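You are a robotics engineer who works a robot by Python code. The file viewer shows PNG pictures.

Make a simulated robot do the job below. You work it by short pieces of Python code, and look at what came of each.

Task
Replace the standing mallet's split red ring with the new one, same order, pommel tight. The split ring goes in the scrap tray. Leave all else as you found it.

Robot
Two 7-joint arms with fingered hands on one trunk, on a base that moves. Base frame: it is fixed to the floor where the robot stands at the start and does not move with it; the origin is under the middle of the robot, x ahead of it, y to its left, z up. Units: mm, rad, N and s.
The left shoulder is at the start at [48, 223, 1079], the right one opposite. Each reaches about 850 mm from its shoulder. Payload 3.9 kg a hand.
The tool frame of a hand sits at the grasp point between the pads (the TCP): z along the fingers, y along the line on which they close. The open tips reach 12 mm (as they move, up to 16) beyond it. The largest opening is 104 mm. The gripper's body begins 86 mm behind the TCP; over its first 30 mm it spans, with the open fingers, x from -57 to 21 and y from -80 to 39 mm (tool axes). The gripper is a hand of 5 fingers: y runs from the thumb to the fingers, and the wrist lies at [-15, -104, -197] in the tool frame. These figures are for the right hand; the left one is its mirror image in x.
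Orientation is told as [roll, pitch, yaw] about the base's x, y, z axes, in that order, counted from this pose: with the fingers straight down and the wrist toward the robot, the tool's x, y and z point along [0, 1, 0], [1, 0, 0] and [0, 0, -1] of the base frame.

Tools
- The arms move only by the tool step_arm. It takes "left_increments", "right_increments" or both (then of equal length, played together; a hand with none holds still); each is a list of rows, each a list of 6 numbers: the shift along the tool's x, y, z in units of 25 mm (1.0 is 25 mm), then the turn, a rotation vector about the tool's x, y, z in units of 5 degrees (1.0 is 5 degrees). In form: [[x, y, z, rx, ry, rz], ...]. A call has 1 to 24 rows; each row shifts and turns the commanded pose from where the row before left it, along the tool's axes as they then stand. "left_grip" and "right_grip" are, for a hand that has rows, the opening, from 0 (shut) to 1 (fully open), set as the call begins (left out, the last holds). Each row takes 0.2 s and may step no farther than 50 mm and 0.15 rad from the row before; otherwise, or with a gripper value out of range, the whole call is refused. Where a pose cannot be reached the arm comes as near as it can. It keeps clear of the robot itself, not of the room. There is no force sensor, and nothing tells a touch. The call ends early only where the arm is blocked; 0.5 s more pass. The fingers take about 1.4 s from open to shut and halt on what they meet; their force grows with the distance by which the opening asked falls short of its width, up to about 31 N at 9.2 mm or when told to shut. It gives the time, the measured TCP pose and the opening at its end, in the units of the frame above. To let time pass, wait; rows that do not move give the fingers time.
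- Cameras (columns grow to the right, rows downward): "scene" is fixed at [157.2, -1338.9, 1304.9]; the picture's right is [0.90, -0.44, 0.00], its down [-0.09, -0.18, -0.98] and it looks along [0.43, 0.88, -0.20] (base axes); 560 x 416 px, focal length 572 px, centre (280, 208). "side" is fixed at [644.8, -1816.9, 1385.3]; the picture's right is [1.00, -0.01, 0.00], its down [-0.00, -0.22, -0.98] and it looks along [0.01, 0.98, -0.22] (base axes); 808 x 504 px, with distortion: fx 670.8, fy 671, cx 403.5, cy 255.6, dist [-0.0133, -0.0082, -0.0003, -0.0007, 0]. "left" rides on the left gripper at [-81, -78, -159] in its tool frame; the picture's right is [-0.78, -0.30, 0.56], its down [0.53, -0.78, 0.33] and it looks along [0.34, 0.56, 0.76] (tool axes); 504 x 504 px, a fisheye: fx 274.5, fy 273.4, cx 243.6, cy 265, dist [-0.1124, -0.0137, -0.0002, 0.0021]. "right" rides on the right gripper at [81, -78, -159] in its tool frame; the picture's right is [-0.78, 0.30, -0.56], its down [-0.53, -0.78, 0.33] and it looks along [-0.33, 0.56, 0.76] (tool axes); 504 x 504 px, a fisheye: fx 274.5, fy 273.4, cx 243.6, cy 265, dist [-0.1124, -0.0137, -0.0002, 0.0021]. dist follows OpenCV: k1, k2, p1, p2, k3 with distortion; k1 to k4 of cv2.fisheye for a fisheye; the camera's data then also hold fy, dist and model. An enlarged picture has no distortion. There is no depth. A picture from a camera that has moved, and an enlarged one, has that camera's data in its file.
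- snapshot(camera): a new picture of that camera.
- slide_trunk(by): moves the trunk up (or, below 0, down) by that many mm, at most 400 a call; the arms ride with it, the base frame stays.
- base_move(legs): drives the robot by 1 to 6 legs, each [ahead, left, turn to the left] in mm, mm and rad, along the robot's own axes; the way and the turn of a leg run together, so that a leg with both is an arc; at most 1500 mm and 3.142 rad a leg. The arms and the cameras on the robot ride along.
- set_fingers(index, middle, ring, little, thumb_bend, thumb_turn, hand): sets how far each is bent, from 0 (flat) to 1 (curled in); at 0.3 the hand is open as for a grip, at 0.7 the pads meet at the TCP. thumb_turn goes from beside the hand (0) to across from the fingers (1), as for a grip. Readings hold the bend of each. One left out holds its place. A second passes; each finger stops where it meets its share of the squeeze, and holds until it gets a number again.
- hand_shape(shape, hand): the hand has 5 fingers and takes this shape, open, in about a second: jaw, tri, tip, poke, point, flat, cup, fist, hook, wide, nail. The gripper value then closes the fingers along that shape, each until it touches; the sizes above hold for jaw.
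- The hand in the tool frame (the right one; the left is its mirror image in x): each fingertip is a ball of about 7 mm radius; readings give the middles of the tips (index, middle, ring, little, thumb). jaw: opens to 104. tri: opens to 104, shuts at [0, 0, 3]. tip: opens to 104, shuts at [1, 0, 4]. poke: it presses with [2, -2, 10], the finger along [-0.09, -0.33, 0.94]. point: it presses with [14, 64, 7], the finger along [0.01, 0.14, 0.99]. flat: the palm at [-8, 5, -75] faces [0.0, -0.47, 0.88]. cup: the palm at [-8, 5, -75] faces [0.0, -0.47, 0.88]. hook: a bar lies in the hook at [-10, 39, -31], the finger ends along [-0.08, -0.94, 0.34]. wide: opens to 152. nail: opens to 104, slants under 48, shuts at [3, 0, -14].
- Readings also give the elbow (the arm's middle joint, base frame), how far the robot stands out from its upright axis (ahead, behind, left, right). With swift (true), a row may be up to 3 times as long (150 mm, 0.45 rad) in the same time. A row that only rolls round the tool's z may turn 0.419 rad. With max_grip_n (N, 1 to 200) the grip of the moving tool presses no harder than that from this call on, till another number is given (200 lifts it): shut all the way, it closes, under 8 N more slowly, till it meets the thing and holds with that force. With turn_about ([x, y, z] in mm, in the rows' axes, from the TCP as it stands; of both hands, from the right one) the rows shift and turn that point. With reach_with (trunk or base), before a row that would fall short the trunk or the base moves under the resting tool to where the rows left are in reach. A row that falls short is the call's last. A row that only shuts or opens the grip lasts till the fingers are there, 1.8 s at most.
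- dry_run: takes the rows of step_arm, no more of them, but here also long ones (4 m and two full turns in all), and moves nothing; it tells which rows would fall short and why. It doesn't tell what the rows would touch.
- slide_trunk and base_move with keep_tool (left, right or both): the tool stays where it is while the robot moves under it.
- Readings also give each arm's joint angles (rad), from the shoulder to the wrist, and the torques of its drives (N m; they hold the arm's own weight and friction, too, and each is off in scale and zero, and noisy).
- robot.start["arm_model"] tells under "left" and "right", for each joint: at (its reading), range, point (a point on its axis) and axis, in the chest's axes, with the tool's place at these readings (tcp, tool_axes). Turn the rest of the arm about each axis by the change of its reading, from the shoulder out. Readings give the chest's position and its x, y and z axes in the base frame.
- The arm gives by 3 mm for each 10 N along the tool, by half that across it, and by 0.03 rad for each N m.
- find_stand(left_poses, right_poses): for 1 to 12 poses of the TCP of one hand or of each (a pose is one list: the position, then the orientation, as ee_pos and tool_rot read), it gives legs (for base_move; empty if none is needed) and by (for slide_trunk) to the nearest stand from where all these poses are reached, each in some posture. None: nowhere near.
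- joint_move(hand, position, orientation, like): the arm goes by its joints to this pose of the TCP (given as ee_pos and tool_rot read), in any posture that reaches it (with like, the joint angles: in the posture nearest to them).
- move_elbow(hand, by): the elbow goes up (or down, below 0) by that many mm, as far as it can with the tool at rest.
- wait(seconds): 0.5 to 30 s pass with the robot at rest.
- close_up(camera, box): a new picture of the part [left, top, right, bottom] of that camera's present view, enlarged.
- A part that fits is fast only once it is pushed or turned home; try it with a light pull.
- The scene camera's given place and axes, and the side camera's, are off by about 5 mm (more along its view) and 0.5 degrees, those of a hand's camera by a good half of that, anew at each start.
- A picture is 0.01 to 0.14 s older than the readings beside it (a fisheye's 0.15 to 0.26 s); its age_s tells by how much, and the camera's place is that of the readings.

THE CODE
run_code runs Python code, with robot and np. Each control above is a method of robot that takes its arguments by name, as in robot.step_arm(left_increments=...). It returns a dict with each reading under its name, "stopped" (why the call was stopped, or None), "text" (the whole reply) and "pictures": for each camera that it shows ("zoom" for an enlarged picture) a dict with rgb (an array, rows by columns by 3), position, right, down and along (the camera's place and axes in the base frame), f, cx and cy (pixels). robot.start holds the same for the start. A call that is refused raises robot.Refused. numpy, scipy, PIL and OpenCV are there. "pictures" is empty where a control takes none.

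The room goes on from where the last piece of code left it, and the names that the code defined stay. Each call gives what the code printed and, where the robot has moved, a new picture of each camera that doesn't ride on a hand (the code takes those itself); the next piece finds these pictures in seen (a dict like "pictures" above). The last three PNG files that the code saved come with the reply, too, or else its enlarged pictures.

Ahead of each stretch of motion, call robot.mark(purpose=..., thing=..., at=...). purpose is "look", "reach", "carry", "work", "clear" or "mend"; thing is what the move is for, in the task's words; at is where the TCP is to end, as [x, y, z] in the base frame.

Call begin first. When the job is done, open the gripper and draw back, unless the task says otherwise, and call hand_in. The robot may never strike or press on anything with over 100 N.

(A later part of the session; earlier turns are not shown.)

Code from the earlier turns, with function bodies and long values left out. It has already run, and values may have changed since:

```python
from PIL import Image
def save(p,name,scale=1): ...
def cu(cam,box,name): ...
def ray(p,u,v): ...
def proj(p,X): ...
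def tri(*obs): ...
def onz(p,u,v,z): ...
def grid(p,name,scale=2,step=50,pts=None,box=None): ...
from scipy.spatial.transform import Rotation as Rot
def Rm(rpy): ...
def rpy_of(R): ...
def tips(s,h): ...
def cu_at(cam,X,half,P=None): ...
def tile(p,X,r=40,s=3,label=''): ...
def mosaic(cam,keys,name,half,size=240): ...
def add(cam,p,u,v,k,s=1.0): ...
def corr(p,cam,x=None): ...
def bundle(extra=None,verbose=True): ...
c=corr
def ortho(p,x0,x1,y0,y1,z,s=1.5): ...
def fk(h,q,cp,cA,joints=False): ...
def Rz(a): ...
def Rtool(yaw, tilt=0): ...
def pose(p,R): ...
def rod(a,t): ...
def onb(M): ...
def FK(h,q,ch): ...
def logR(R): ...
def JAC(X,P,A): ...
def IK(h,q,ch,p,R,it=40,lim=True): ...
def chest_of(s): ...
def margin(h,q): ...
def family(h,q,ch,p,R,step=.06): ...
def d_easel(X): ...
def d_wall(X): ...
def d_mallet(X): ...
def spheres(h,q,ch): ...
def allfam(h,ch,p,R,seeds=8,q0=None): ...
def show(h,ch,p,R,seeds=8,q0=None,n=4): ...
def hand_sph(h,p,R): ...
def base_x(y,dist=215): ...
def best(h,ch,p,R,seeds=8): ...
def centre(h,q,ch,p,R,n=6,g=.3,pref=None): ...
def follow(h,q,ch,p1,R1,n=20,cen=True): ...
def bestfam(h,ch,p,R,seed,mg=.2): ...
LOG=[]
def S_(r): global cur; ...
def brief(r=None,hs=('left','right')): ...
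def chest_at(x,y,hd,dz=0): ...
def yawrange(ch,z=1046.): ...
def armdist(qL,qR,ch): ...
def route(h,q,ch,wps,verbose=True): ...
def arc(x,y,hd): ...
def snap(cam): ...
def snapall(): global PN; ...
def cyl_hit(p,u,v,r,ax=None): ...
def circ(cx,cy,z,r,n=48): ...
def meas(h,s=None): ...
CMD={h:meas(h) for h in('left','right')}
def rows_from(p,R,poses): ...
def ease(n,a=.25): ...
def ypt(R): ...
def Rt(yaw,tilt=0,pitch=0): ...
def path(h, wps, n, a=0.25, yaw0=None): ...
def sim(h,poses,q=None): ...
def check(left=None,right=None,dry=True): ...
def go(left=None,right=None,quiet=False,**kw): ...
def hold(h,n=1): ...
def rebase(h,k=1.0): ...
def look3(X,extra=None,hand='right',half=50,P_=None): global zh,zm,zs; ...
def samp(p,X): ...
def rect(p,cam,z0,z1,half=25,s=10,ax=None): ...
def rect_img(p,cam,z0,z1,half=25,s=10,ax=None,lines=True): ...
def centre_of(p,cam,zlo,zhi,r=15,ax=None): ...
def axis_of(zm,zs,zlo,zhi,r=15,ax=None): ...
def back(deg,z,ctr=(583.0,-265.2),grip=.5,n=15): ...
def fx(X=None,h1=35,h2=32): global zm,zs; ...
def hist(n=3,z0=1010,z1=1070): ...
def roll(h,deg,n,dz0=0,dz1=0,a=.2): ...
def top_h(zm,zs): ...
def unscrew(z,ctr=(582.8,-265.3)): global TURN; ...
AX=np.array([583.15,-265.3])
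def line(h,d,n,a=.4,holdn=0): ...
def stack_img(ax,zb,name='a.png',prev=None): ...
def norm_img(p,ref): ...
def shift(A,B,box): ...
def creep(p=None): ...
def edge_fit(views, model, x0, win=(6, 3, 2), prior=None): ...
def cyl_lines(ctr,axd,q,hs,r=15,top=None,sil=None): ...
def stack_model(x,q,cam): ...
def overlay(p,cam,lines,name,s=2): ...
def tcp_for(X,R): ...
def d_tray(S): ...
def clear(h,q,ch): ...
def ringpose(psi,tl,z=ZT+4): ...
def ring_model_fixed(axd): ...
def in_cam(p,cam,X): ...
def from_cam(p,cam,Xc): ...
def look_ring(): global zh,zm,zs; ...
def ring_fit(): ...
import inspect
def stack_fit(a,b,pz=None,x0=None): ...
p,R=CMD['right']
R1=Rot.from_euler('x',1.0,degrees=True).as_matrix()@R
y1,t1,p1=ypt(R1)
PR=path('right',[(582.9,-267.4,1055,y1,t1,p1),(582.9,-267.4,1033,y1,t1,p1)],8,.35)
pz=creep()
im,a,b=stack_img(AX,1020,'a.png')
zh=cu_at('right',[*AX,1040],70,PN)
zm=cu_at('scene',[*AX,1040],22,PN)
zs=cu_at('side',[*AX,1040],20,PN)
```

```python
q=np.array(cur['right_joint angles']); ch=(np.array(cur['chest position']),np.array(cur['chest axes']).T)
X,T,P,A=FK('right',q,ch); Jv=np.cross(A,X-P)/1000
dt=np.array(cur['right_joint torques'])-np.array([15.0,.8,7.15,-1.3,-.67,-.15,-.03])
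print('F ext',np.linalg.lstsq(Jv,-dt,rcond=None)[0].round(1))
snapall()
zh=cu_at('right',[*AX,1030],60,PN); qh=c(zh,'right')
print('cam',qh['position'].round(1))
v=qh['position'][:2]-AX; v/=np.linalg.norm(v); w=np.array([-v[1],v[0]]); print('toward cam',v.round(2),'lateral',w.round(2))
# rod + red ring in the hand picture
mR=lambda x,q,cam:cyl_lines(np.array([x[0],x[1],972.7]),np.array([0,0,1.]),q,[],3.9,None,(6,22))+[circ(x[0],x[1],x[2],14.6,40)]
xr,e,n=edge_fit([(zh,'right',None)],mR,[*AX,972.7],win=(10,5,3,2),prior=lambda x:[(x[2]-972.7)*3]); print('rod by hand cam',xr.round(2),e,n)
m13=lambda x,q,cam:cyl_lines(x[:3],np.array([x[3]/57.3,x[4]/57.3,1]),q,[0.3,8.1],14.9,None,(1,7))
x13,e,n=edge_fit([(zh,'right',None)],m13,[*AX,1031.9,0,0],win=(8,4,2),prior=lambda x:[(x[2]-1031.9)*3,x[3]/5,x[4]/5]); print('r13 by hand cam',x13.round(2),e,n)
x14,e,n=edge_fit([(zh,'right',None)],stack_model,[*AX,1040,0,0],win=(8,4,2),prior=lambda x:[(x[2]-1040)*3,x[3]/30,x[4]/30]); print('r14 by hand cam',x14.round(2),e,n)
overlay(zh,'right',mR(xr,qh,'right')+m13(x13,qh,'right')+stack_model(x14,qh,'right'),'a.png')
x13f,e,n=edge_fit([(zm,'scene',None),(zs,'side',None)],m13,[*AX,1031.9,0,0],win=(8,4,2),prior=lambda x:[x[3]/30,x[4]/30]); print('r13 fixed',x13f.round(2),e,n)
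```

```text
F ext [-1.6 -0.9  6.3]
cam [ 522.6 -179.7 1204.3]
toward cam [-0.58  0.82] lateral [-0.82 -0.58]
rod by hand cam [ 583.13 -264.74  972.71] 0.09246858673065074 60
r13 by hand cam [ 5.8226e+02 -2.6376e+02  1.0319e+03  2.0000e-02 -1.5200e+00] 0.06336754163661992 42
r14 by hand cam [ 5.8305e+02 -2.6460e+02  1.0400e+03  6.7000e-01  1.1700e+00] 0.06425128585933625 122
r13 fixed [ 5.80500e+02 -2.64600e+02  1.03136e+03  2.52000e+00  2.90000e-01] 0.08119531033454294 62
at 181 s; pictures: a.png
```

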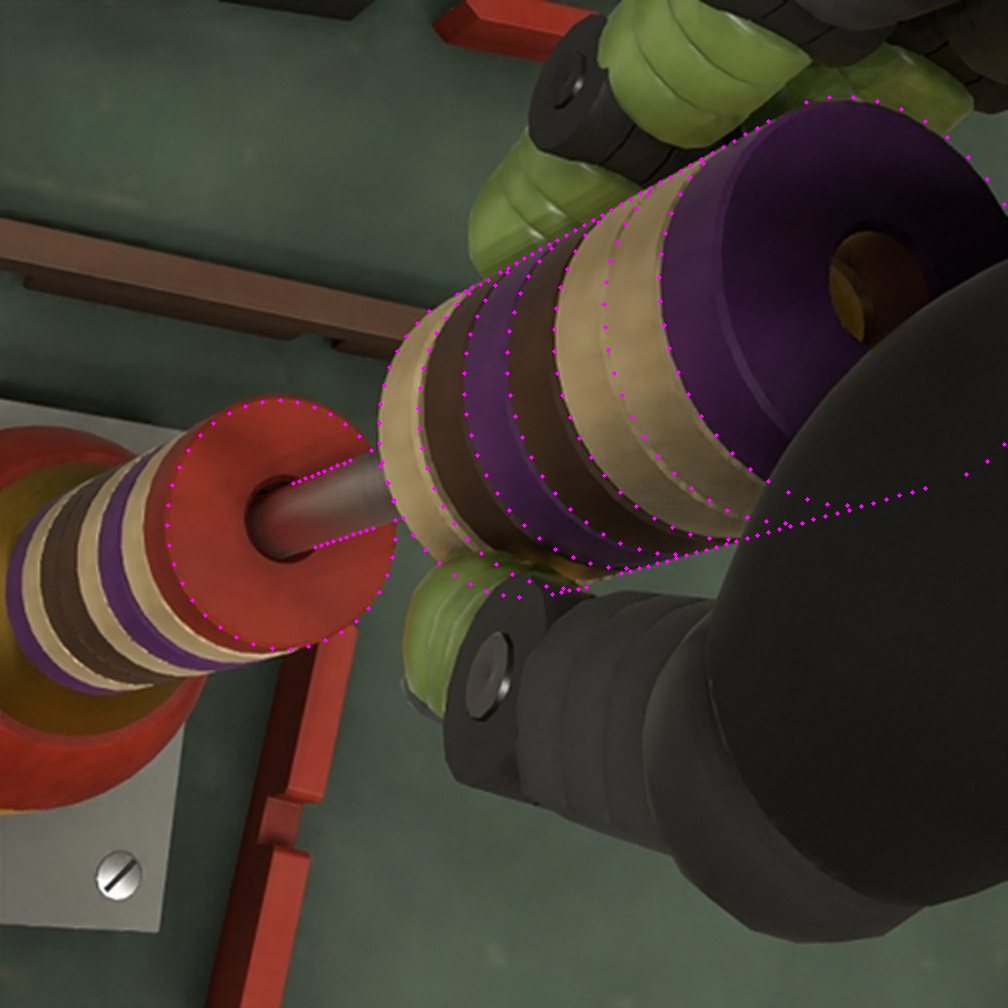

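```python
robot.mark(purpose='mend',thing='the seven upper rings',at=[583.6,-268.3,1038.5])
p,R=CMD['right']
go(None,[(p+[0,0,3],R),(p+[.3,-.4,5.5],R),(p+[.7,-.9,5.5],R),(p+[.7,-.9,5.5],R)])
print(cur['right_joint torques'])
def fit13(zb):
    global zh,zm,zs
    snapall(); zh=cu_at('right',[*AX,zb],60,PN); qh=c(zh,'right'); zm=cu_at('scene',[*AX,zb+15],30,PN); zs=cu_at('side',[*AX,zb+15],27,PN)
    x14f,e,n=edge_fit([(zs,'side',None),(zm,'scene',None)],stack_model,[*AX,zb+8.1,0,0],prior=lambda x:x[3:]/30); print('r14 fixed',x14f.round(2).tolist(),round(e,2),n)
    zb=x14f[2]-8.1
    xr,e,n=edge_fit([(zh,'right',None)],mR,[*AX,972.7],win=(10,5,3,2),prior=lambda x:[(x[2]-972.7)*3]); print('rod by hand cam',xr.round(2).tolist(),round(e,2),n)
    x13,e,n=edge_fit([(zh,'right',None)],m13,[*AX,zb,0,0],win=(8,4,2),prior=lambda x:[(x[2]-zb)*3,x[3]/5,x[4]/5]); print('r13 by hand cam',x13.round(2).tolist(),round(e,2),n)
    x14,e,n=edge_fit([(zh,'right',None)],stack_model,[*AX,zb+8.1,0,0],win=(8,4,2),prior=lambda x:[(x[2]-zb-8.1)*3,x[3]/30,x[4]/30]); print('r14 by hand cam',x14.round(2).tolist(),round(e,2),n)
    overlay(zh,'right',mR(xr,qh,'right')+m13(x13,qh,'right')+stack_model(x14,qh,'right'),'a.png')
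    print('rod fixed',axis_of(zm,zs,zb-18,zb-8,3.9))
    stack_img(AX,zb-8,'b.png')
fit13(1033)
```

```text
right at [ 584.7 -268.  1040.7] [-9.8  2.1  2.3] off [1.1 0.3 2.2] [-0.27 -0.3   0.23] w 22.7 elb [307.4, -515.0, 1286.5] q [1.74, 0.257, -1.723, 1.976, -2.054, 1.178, -1.799]
[15.58, 1.03, 7.37, -1.13, -0.61, -0.24, -0.01]
r14 fixed [583.76, -265.48, 1041.68, 0.15, -0.01] 0.05 178
rod by hand cam [582.78, -265.51, 972.71] 0.08 59
r13 by hand cam [582.8, -264.62, 1033.57, 0.08, -2.49] 0.05 43
r14 by hand cam [583.42, -265.57, 1041.68, 0.89, 0.28] 0.05 121
rod fixed (array([ 583.01, -265.52]), np.float64(3.9), np.float64(3.9))
at 182 s; pictures: scene, side, a.png, b.png
```

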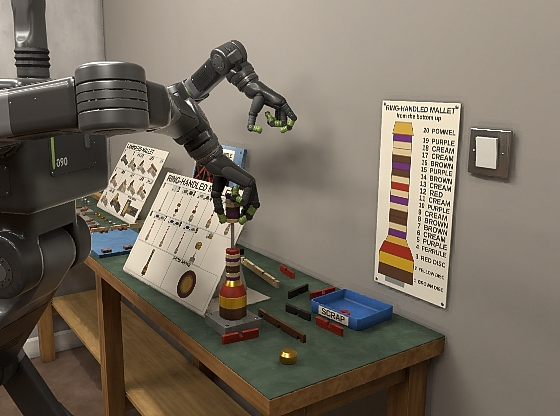

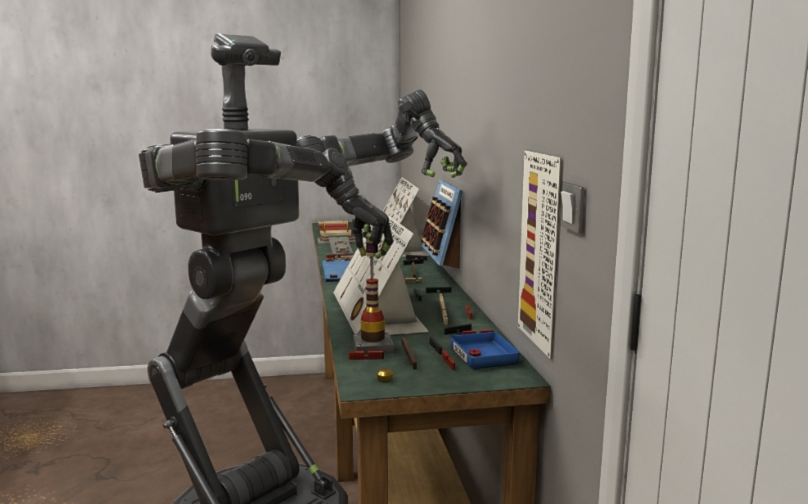

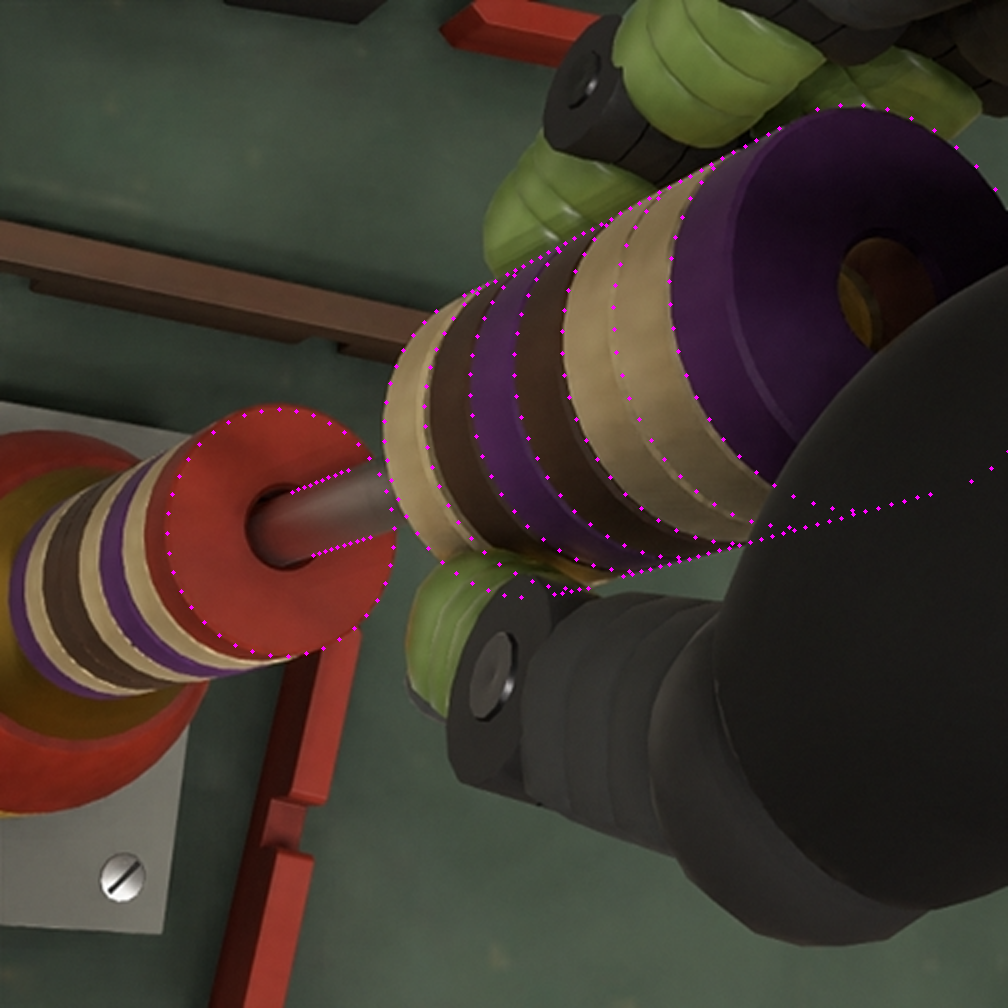

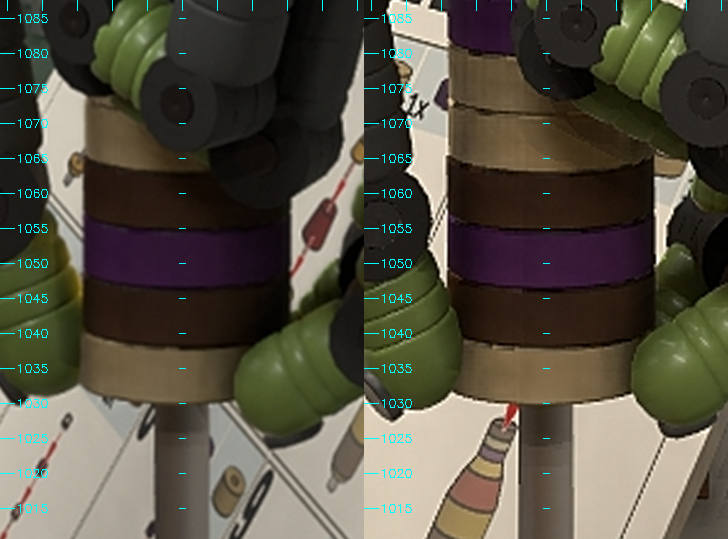

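```python
def Fz(ref=(15.1,.8,7.2,-1.2,-.65,-.17,-.03)):
    q=np.array(cur['right_joint angles']); ch=(np.array(cur['chest position']),np.array(cur['chest axes']).T)
    X,T,P,A=FK('right',q,ch); Jv=np.cross(A,X-P)/1000
    return np.linalg.lstsq(Jv,-(np.array(cur['right_joint torques'])-np.array(ref)),rcond=None)[0].round(1)
robot.mark(purpose='carry',thing='the seven upper rings',at=[583.35,-268.8,1021])
p,R=CMD['right']; p=p+[-.25,-.5,0]
go(None,[(p+[0,0,-.5],R),(p+[0,0,-2.5],R),(p+[0,0,-5.5],R)])
F=Fz(); print(F)
if F[2]<2.5:
    go(None,line('right',[0,0,-12],4,holdn=1)); print(Fz())
fit13(CMD['right'][0][2]-5)
```

```text
right at [ 584.3 -268.3 1034.1] [-9.7  2.1  2.4] off [0.9 0.5 1.1] [-0.2  -0.25  0.28] w 22.7 elb [303.6, -514.9, 1284.6] q [1.73, 0.258, -1.733, 1.976, -2.072, 1.171, -1.796]
[ 0.5 -0.5  0.2]
right at [ 583.5 -268.2 1022.5] [-9.7  2.   2.4] off [0.1 0.6 1.5] [-0.32 -0.23  0.34] w 22.8 elb [301.4, -515.0, 1277.7] q [1.709, 0.255, -1.749, 1.974, -2.101, 1.162, -1.784]
[ 2.4  0.  -2.3]
r14 fixed [583.71, -265.19, 1024.38, 0.04, -0.81] 0.11 171
rod by hand cam [582.16, -264.1, 972.71] 0.08 50
r13 by hand cam [583.01, -264.66, 1016.28, 0.43, 2.97] 0.08 43
r14 by hand cam [582.16, -262.6, 1025.05, 2.45, -2.67] 0.12 120
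rod fixed (array([ 583.1 , -265.29]), np.float64(3.9), np.float64(3.9))
at 185 s; pictures: scene, side, a.png, b.png
```

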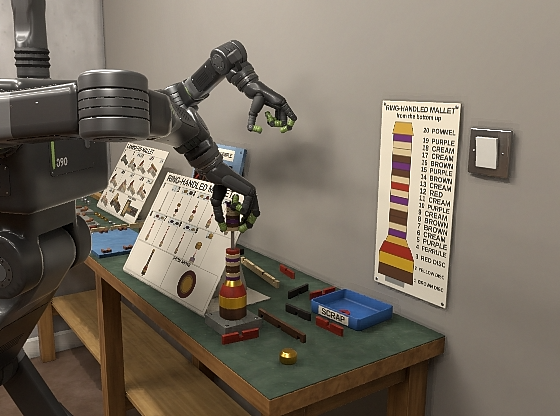

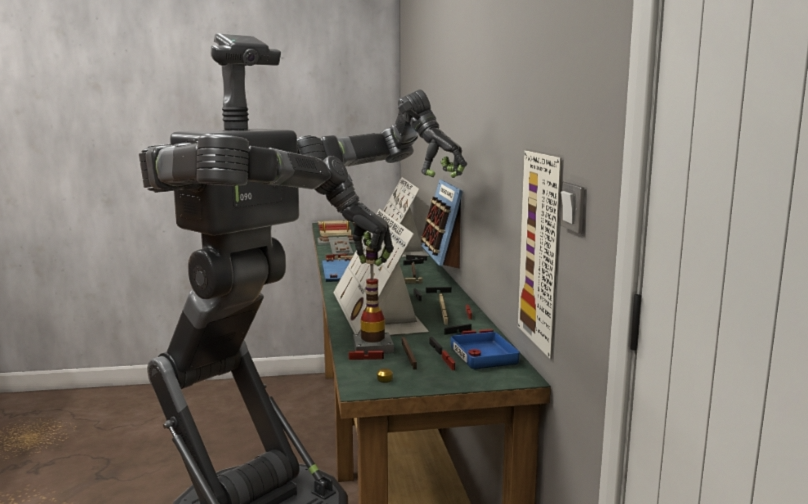

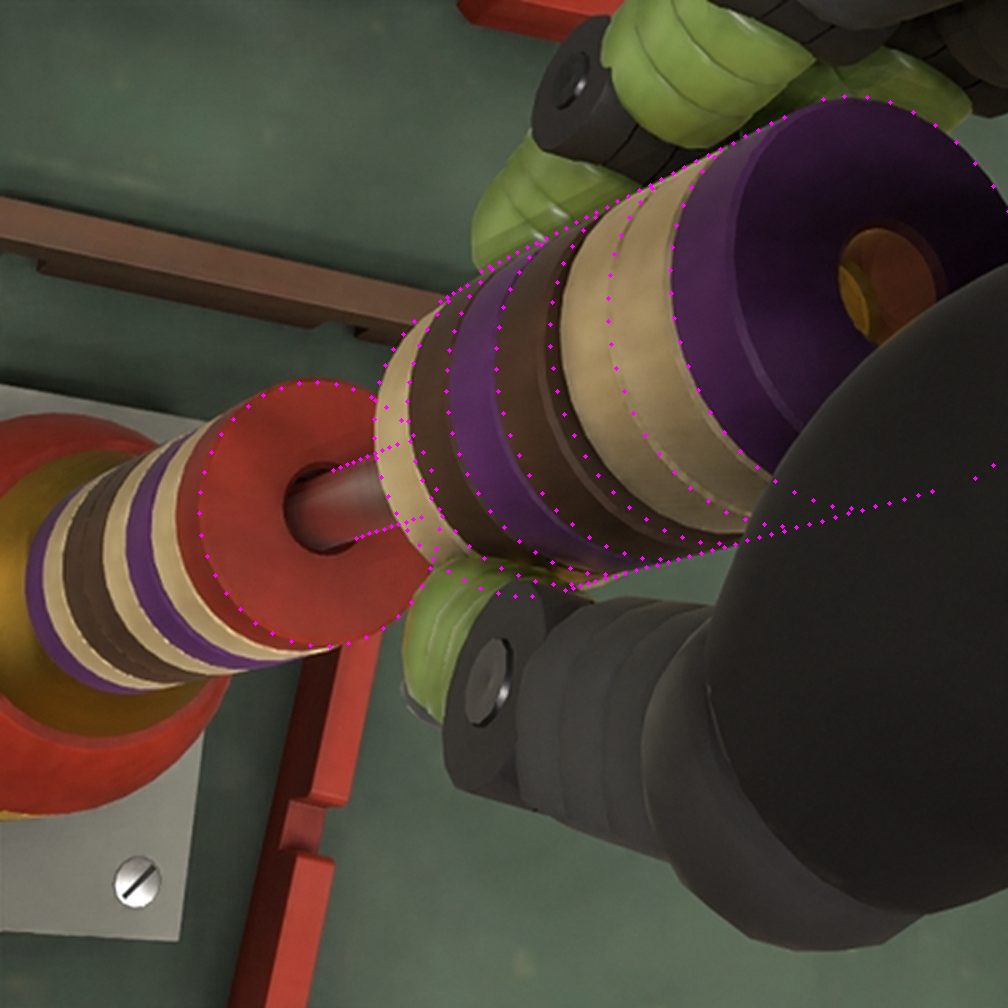

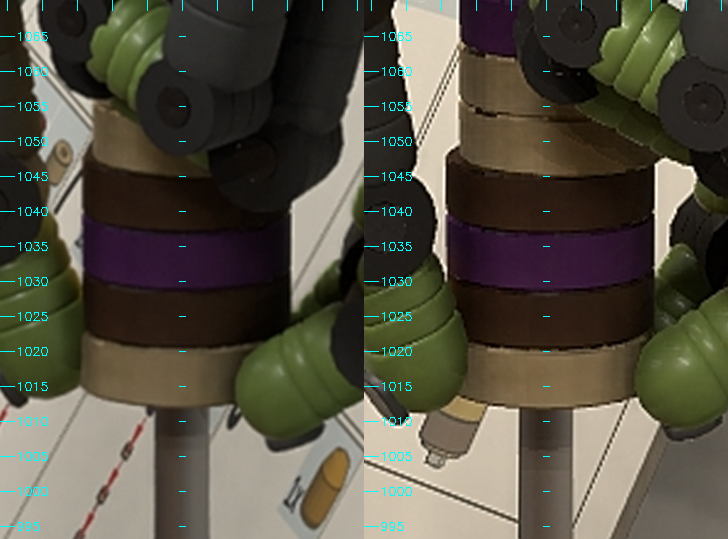

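```python
def ring_lines(ctr,q,lean=(0,0),hs=(),sil=None,top=None,r=14.95):
    return cyl_lines(np.array(ctr,float),np.array([lean[0]/57.3,lean[1]/57.3,1]),q,list(hs),r,top,sil)
def sil_off(p,cam,z0,z1,side=-1,r=15.0):
    im,us,z_,rt=rect(p,cam,z0,z1,22,10,AX); g=np.linalg.norm(np.gradient(im.astype(float),axis=1),axis=2).mean(0)
    m=np.abs(us-side*r)<4; k=np.argmax(g*m); w=g[k-3:k+4]; return (us[k-3:k+4]@w/w.sum())-side*r,rt
def all_rings(zb):
    global zh,zm,zs
    snapall(); zh=cu_at('right',[*AX,zb+25],62,PN); zm=cu_at('scene',[*AX,zb+25],30,PN); zs=cu_at('side',[*AX,zb+25],27,PN)
    for i in range(7):
        z0=zb+8.1*i+2; z1=z0+4
        print(13+i,'scene L %.2f R %.2f | side L %.2f R %.2f'%(sil_off(zm,'scene',z0,z1,-1)[0],sil_off(zm,'scene',z0,z1,1)[0],sil_off(zs,'side',z0,z1,-1)[0],sil_off(zs,'side',z0,z1,1)[0]))
    print(sil_off(zm,'scene',z0,z1)[1],sil_off(zs,'side',z0,z1)[1])
    print('rod',axis_of(zm,zs,zb-18,zb-8,3.9))
all_rings(1016.3)
qh=c(zh,'right'); zb=1016.3; L=[]
for i in range(7):
    z=zb+8.1*i
    m=lambda x,q,cam:ring_lines([x[0],x[1],z],q,hs=[7.7] if i else [.3],sil=(1,7),top=7.9 if i==6 else None)
    g=[*AX] if i<4 else [AX[0]+2,AX[1]-.5]
    if i: g=np.array(g)+[-.3,1.5]
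    x,e,n=edge_fit([(zh,'right',None)],m,g,win=(6,3,2)); print(13+i,(x-AX).round(2),round(e,2),n); L+=m(x,qh,'right')
overlay(zh,'right',L,'a.png'); grid(zh,'b.png',2,0,None); grid(zm,'c.png',2,0,None)
```

```text
13 scene L 3.77 R -1.63 | side L 0.58 R 2.32
14 scene L 0.33 R 0.70 | side L 0.69 R 0.47
15 scene L 0.73 R 0.46 | side L 0.71 R 0.44
16 scene L 0.66 R 0.48 | side L 0.55 R 3.14
17 scene L 2.63 R 1.07 | side L 2.23 R -2.75
18 scene L 2.70 R 2.58 | side L -3.84 R -1.67
19 scene L 2.70 R 2.39 | side L 3.90 R 0.63
[ 0.92937999 -0.36912443] [0.99921776 0.03954583]
rod (array([ 583.01, -265.52]), np.float64(3.9), np.float64(3.9))
13 [-0.52  0.82] 0.08 25
14 [0.04 1.2 ] 0.03 25
15 [0.11 1.35] 0.04 27
16 [-0.28  1.77] 0.07 25
17 [1.24 0.37] 0.04 22
18 [ 1.7  -0.17] 0.03 22
19 [ 0.78 -0.26] 0.16 27
at 185 s; pictures: a.png, b.png, c.png
```

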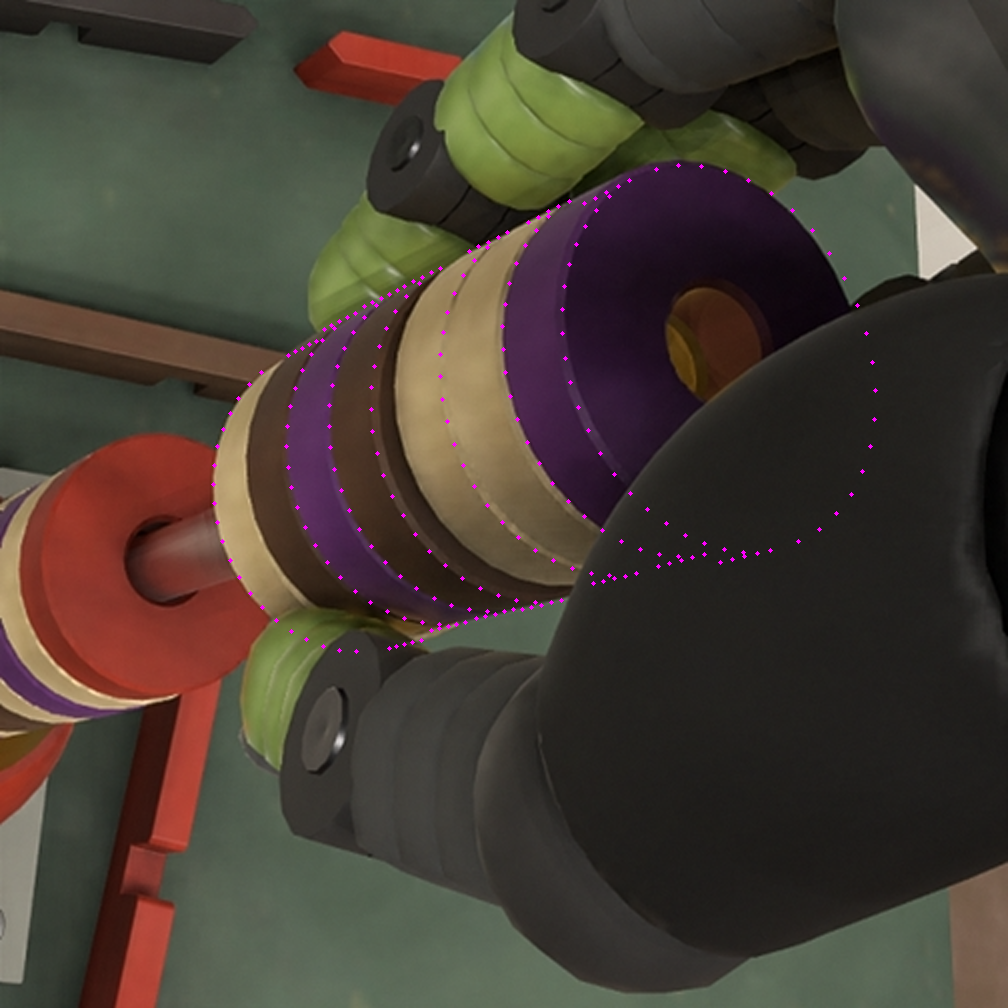

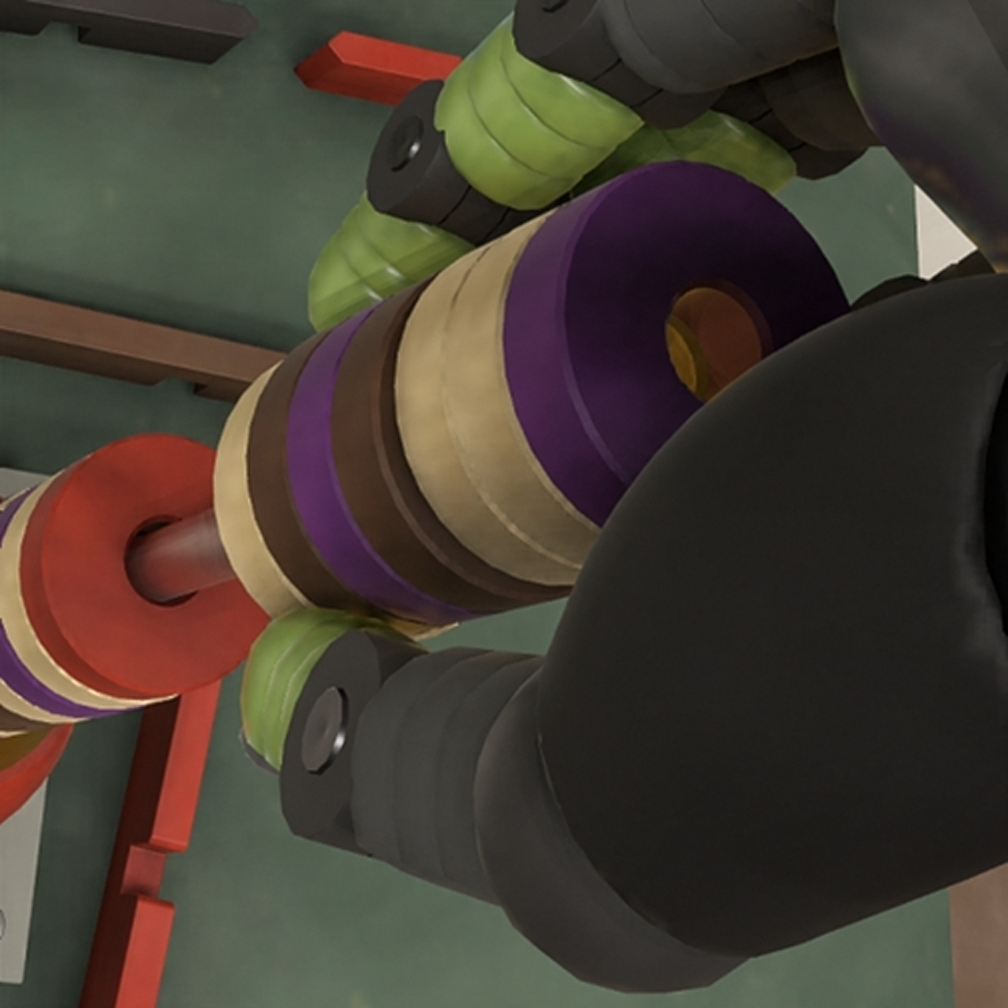

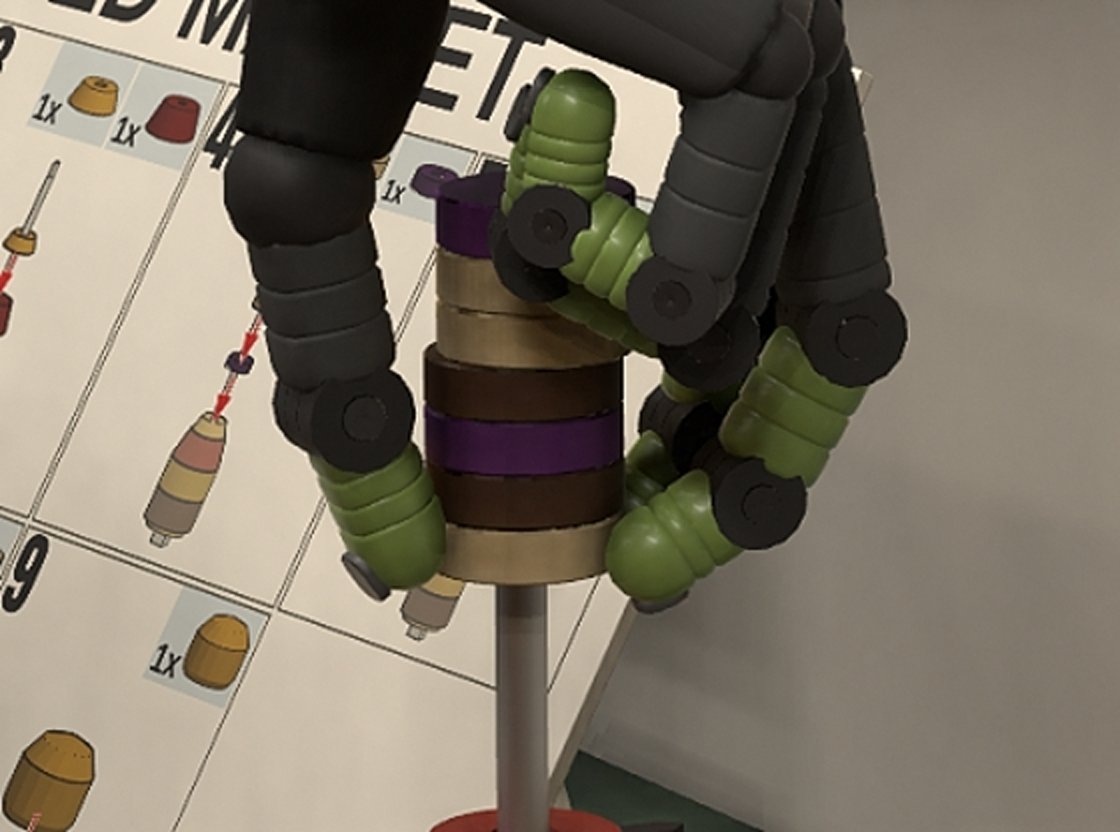

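```python
robot.mark(purpose='carry',thing='the seven upper rings',at=[581.9,-268.2,1013.5])
p,R=CMD['right']; p0=p.copy()
go(None,[(p+[-.6,-.1,-.5],R),(p+[-.7,-.1,-3],R),(p+[-1.45,.55,-4.5],R),(p+[-1.5,.6,-7.5],R),(p+[-1.5,.6,-7.5],R)])
print(Fz())
all_rings(1016.3-7.5)
grid(zh,'a.png',2,0,None); stack_img(AX,1005,'b.png');
```

```text
right at [ 582.9 -267.  1015.9] [-9.8  2.1  2.3] off [1.  1.2 2.4] [-0.21 -0.31  0.17] w 23.0 elb [308.9, -514.0, 1274.1] q [1.695, 0.255, -1.761, 1.977, -2.122, 1.159, -1.773]
[ 0.  -1.3  0.7]
13 scene L 2.17 R -3.14 | side L -0.77 R 0.74
14 scene L -0.47 R -0.95 | side L -0.29 R -0.61
15 scene L -0.43 R 1.33 | side L -0.42 R -0.65
16 scene L -0.43 R -0.67 | side L -0.36 R 3.98
17 scene L 1.45 R -0.25 | side L 1.03 R -0.36
18 scene L 1.43 R 1.14 | side L -3.85 R -3.37
19 scene L 1.50 R 3.24 | side L 3.05 R -1.76
[ 0.92937999 -0.36912443] [0.99921776 0.03954583]
rod (array([ 582.82, -265.73]), np.float64(3.9), np.float64(3.9))
at 186 s; pictures: scene, side, a.png, b.png
```

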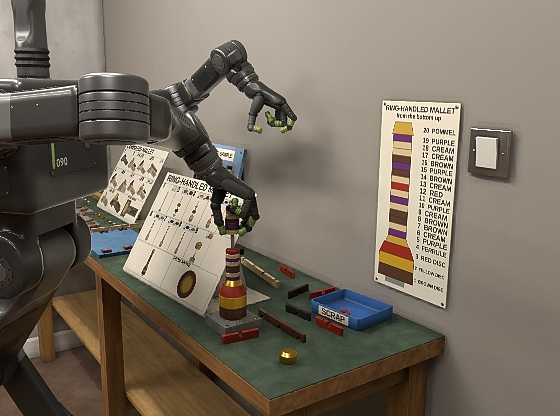

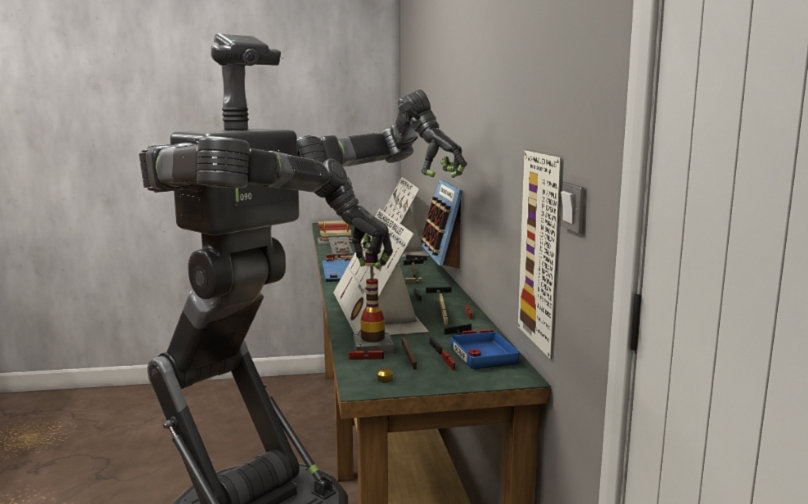

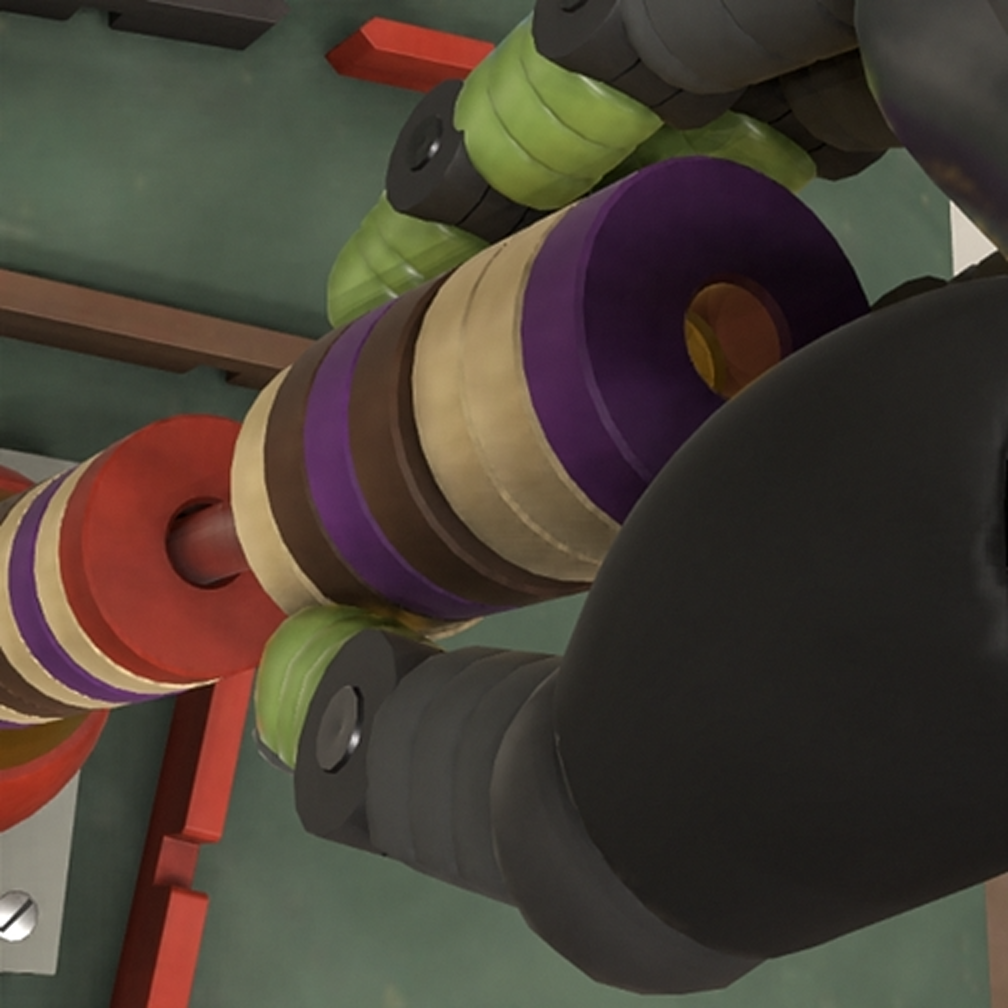

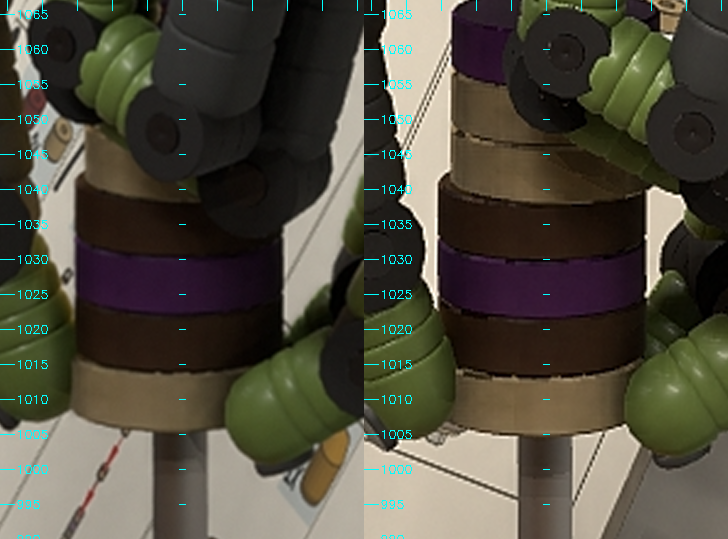

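```python
p,R=CMD['right']
robot.mark(purpose='carry',thing='the seven upper rings',at=[float(x) for x in p+[1.3,-1.6,-7.0]])
go(None,[(p+[.35,-.6,0],R),(p+[.35,-.6,-2.5],R),(p+[.35,-.6,-5],R),(p+[.8,-1.1,-7.0],R),(p+[1.3,-1.6,-7.0],R),(p+[1.3,-1.6,-7.0],R)])
print(Fz())
all_rings(1016.3-14.5)
grid(zh,'a.png',2,0,None); stack_img(AX,998,'b.png');
```

```text
right at [ 584.  -269.1 1007.7] [-9.7  2.   2.4] off [0.9 0.7 1.2] [-0.31 -0.18  0.34] w 23.0 elb [307.8, -515.8, 1272.7] q [1.681, 0.251, -1.772, 1.972, -2.142, 1.152, -1.77]
[ 1.  -0.7 -0.6]
13 scene L 3.13 R -2.25 | side L 0.07 R 1.46
14 scene L -0.27 R -0.11 | side L 0.47 R 0.22
15 scene L 0.37 R 2.24 | side L 0.41 R 0.14
16 scene L 0.22 R -0.04 | side L 0.25 R 3.76
17 scene L 1.06 R 0.36 | side L 0.93 R -3.17
18 scene L 1.03 R 2.77 | side L -3.98 R -2.17
19 scene L 1.11 R 0.94 | side L 4.02 R 0.13
[ 0.92937999 -0.36912443] [0.99921776 0.03954583]
rod (array([ 583.02, -265.77]), np.float64(3.9), np.float64(3.9))
at 187 s; pictures: scene, side, a.png, b.png
```

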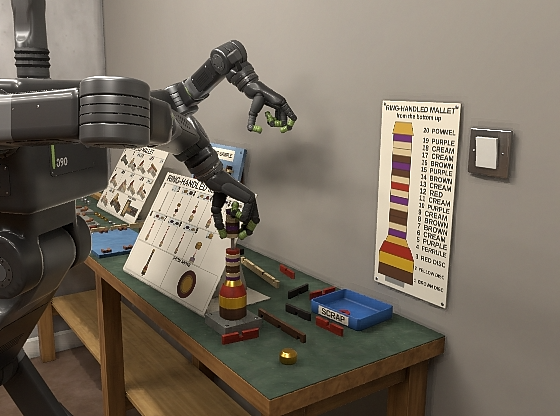

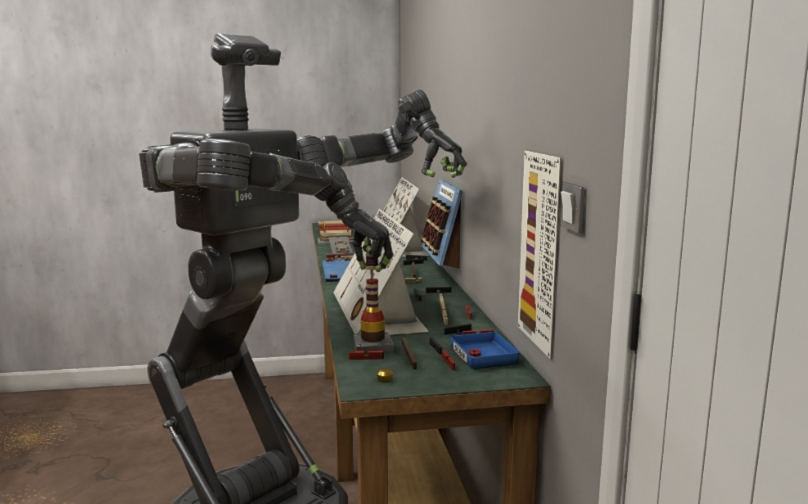

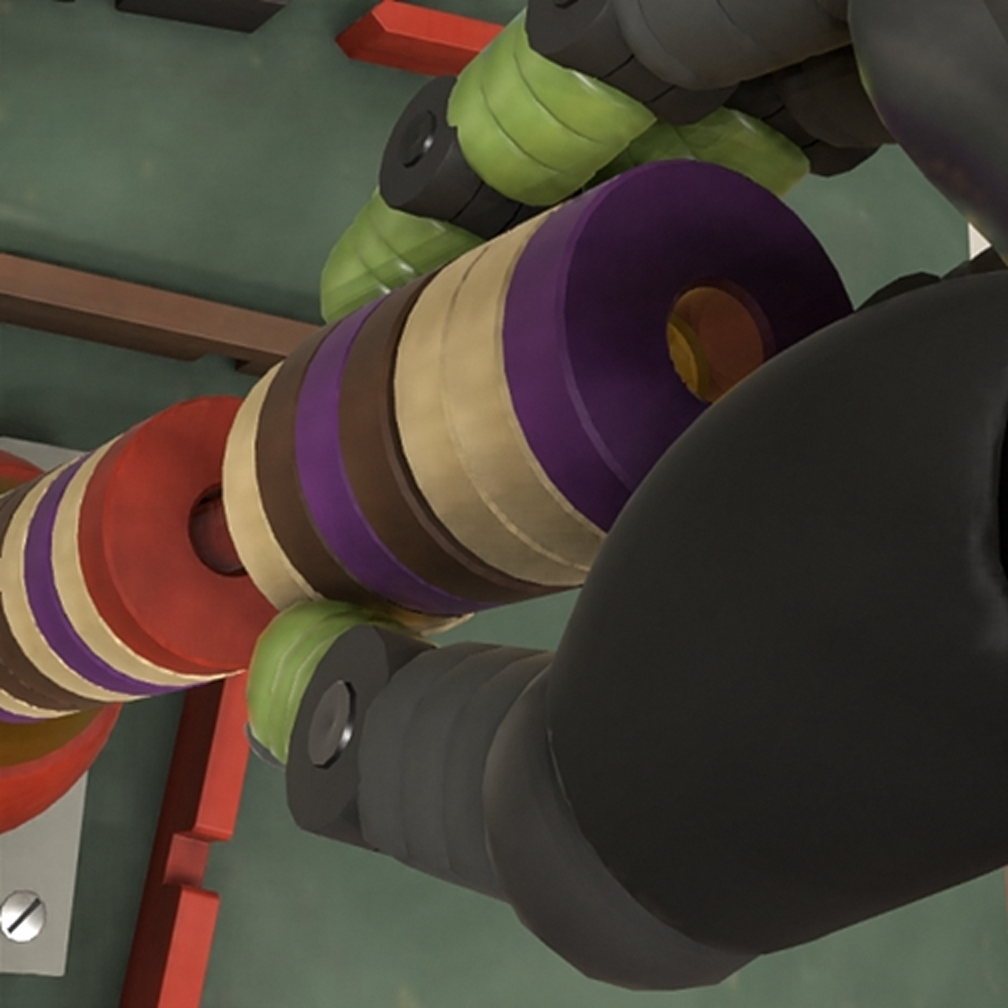

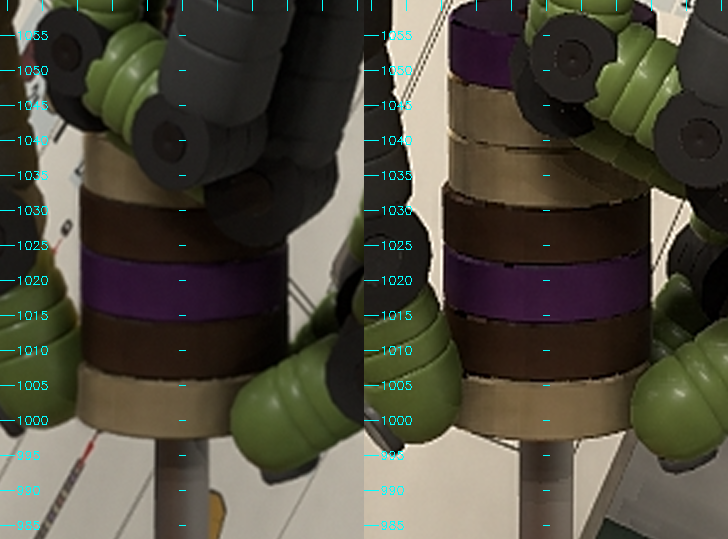

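```python
p,R=CMD['right']
robot.mark(purpose='carry',thing='the seven upper rings',at=[float(x) for x in p+[-1.2,.9,0]])
go(None,[(p+[-1.2,.9,0],R)]*2)
print(Fz())
all_rings(1000.8)
grid(zh,'a.png',2,0,None); stack_img(AX,998,'b.png');
```

```text
right at [ 583.6 -268.9 1006.9] [-9.7  2.1  2.3] off [1.7 0.  0.4] [-0.21 -0.31  0.28] w 23.0 elb [307.8, -515.8, 1272.7] q [1.681, 0.253, -1.772, 1.976, -2.143, 1.154, -1.766]
[ 2.9  0.1 -1.8]
13 scene L 2.25 R -2.97 | side L -0.55 R 0.87
14 scene L -2.24 R 3.76 | side L -0.07 R -0.37
15 scene L -0.46 R -0.63 | side L -0.23 R -0.45
16 scene L -0.47 R -0.76 | side L -0.19 R 3.98
17 scene L 0.33 R -0.25 | side L 0.28 R 0.04
18 scene L 0.38 R -0.06 | side L 0.07 R -3.17
19 scene L 0.42 R 3.30 | side L 3.17 R -1.54
[ 0.92937999 -0.36912443] [0.99921776 0.03954583]
rod (array([ 583.  , -265.27]), np.float64(3.9), np.float64(3.9))
at 188 s; pictures: scene, side, a.png, b.png
```

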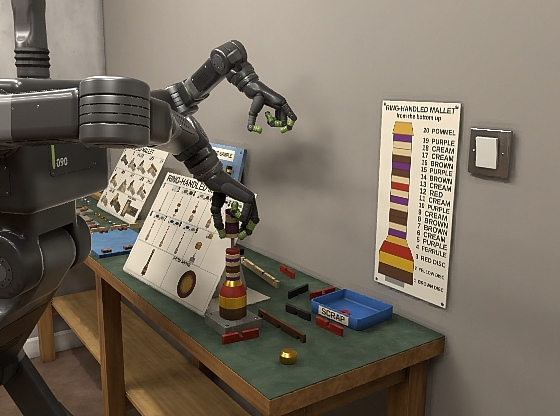

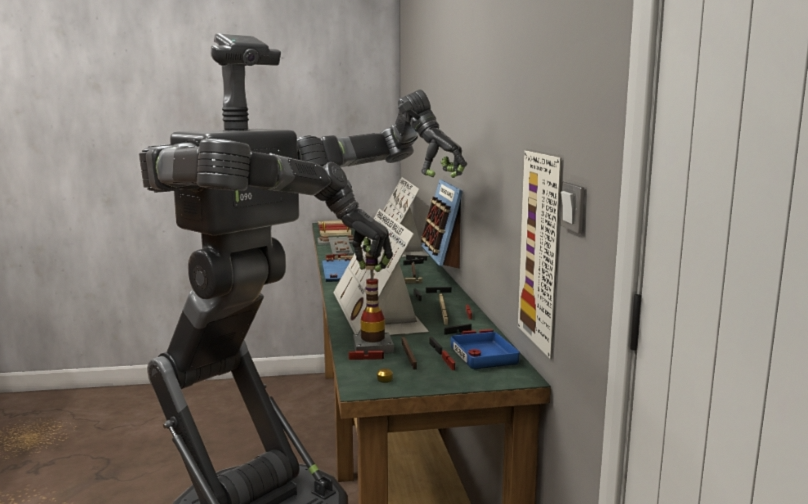

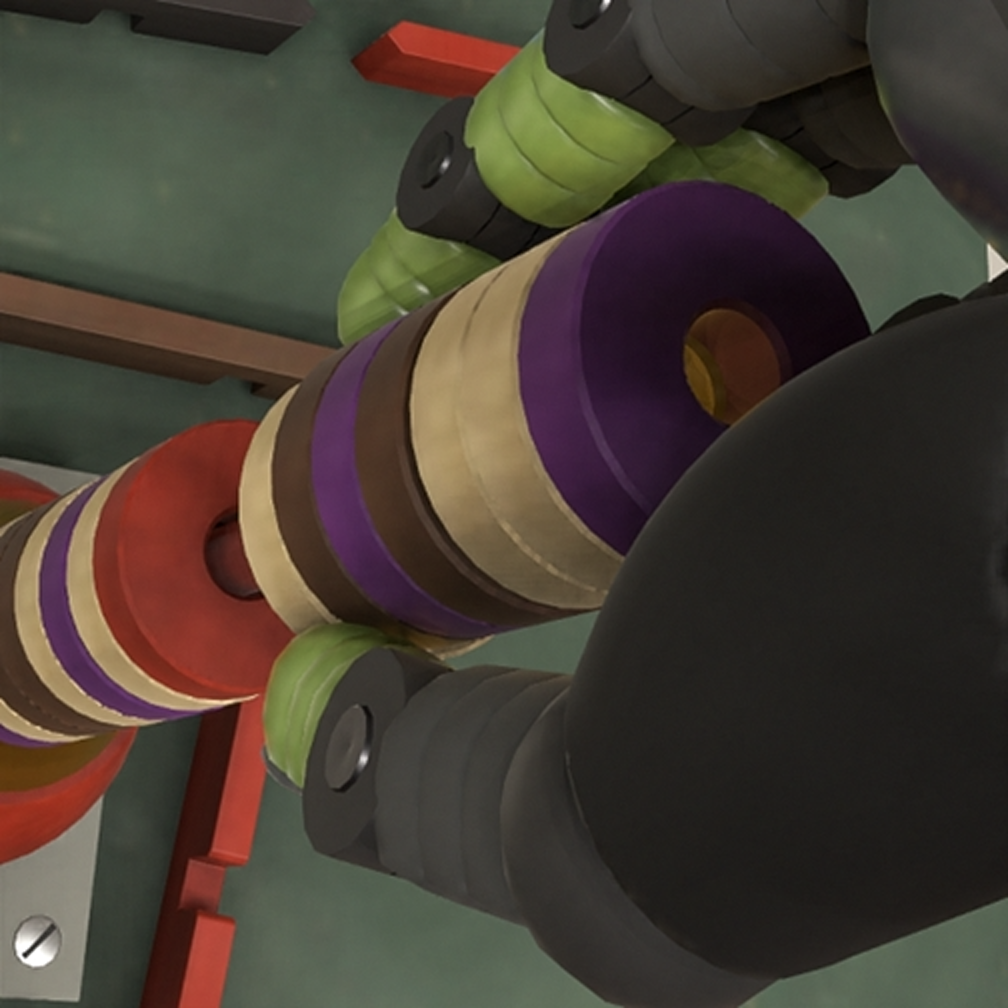

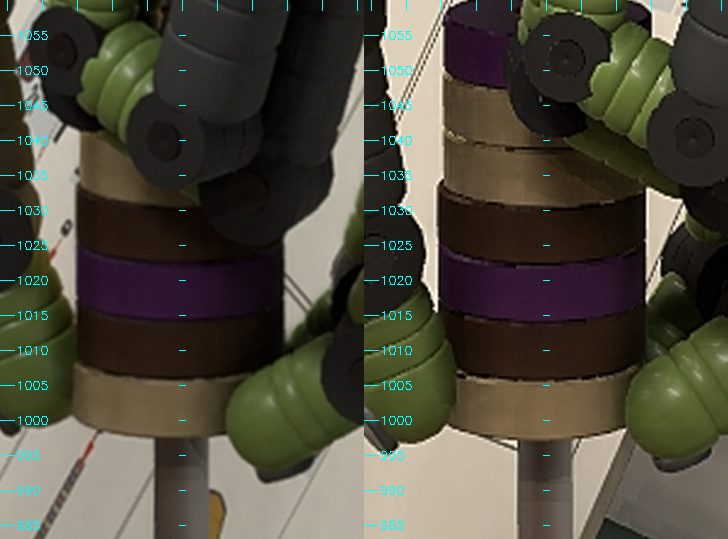

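```python
p,R=CMD['right']
robot.mark(purpose='carry',thing='the seven upper rings',at=[float(x) for x in p+[-.15,.15,-27]])
go(None,line('right',[-.15,.15,-27],9,a=.25,holdn=1))
print(Fz())
all_rings(973.8)
grid(zh,'a.png',2,0,None); stack_img(AX,985,'b.png');
```

```text
right at [ 582.4 -268.6  982.1] [-9.7  2.1  2.4] off [0.6 0.1 2.6] [-0.26 -0.24  0.28] w 22.2 elb [307.6, -514.0, 1251.3] q [1.632, 0.246, -1.81, 1.965, -2.213, 1.133, -1.744]
[ 1.1 -1.4  0.4]
13 scene L 2.46 R -3.16 | side L -0.72 R 0.78
14 scene L 0.44 R -0.74 | side L -0.26 R -0.48
15 scene L -0.16 R -0.36 | side L -0.29 R -0.54
16 scene L -0.15 R -0.35 | side L -0.35 R 3.85
17 scene L -2.05 R -0.44 | side L 0.04 R -0.54
18 scene L 0.44 R -0.16 | side L -3.97 R -3.84
19 scene L 0.37 R 2.97 | side L 2.96 R -1.84
[ 0.92937999 -0.36912443] [0.99921776 0.03954583]
rod (array([ 587.4 , -252.57]), np.float64(3.5), np.float64(3.5))
at 190 s; pictures: scene, side, a.png, b.png
```

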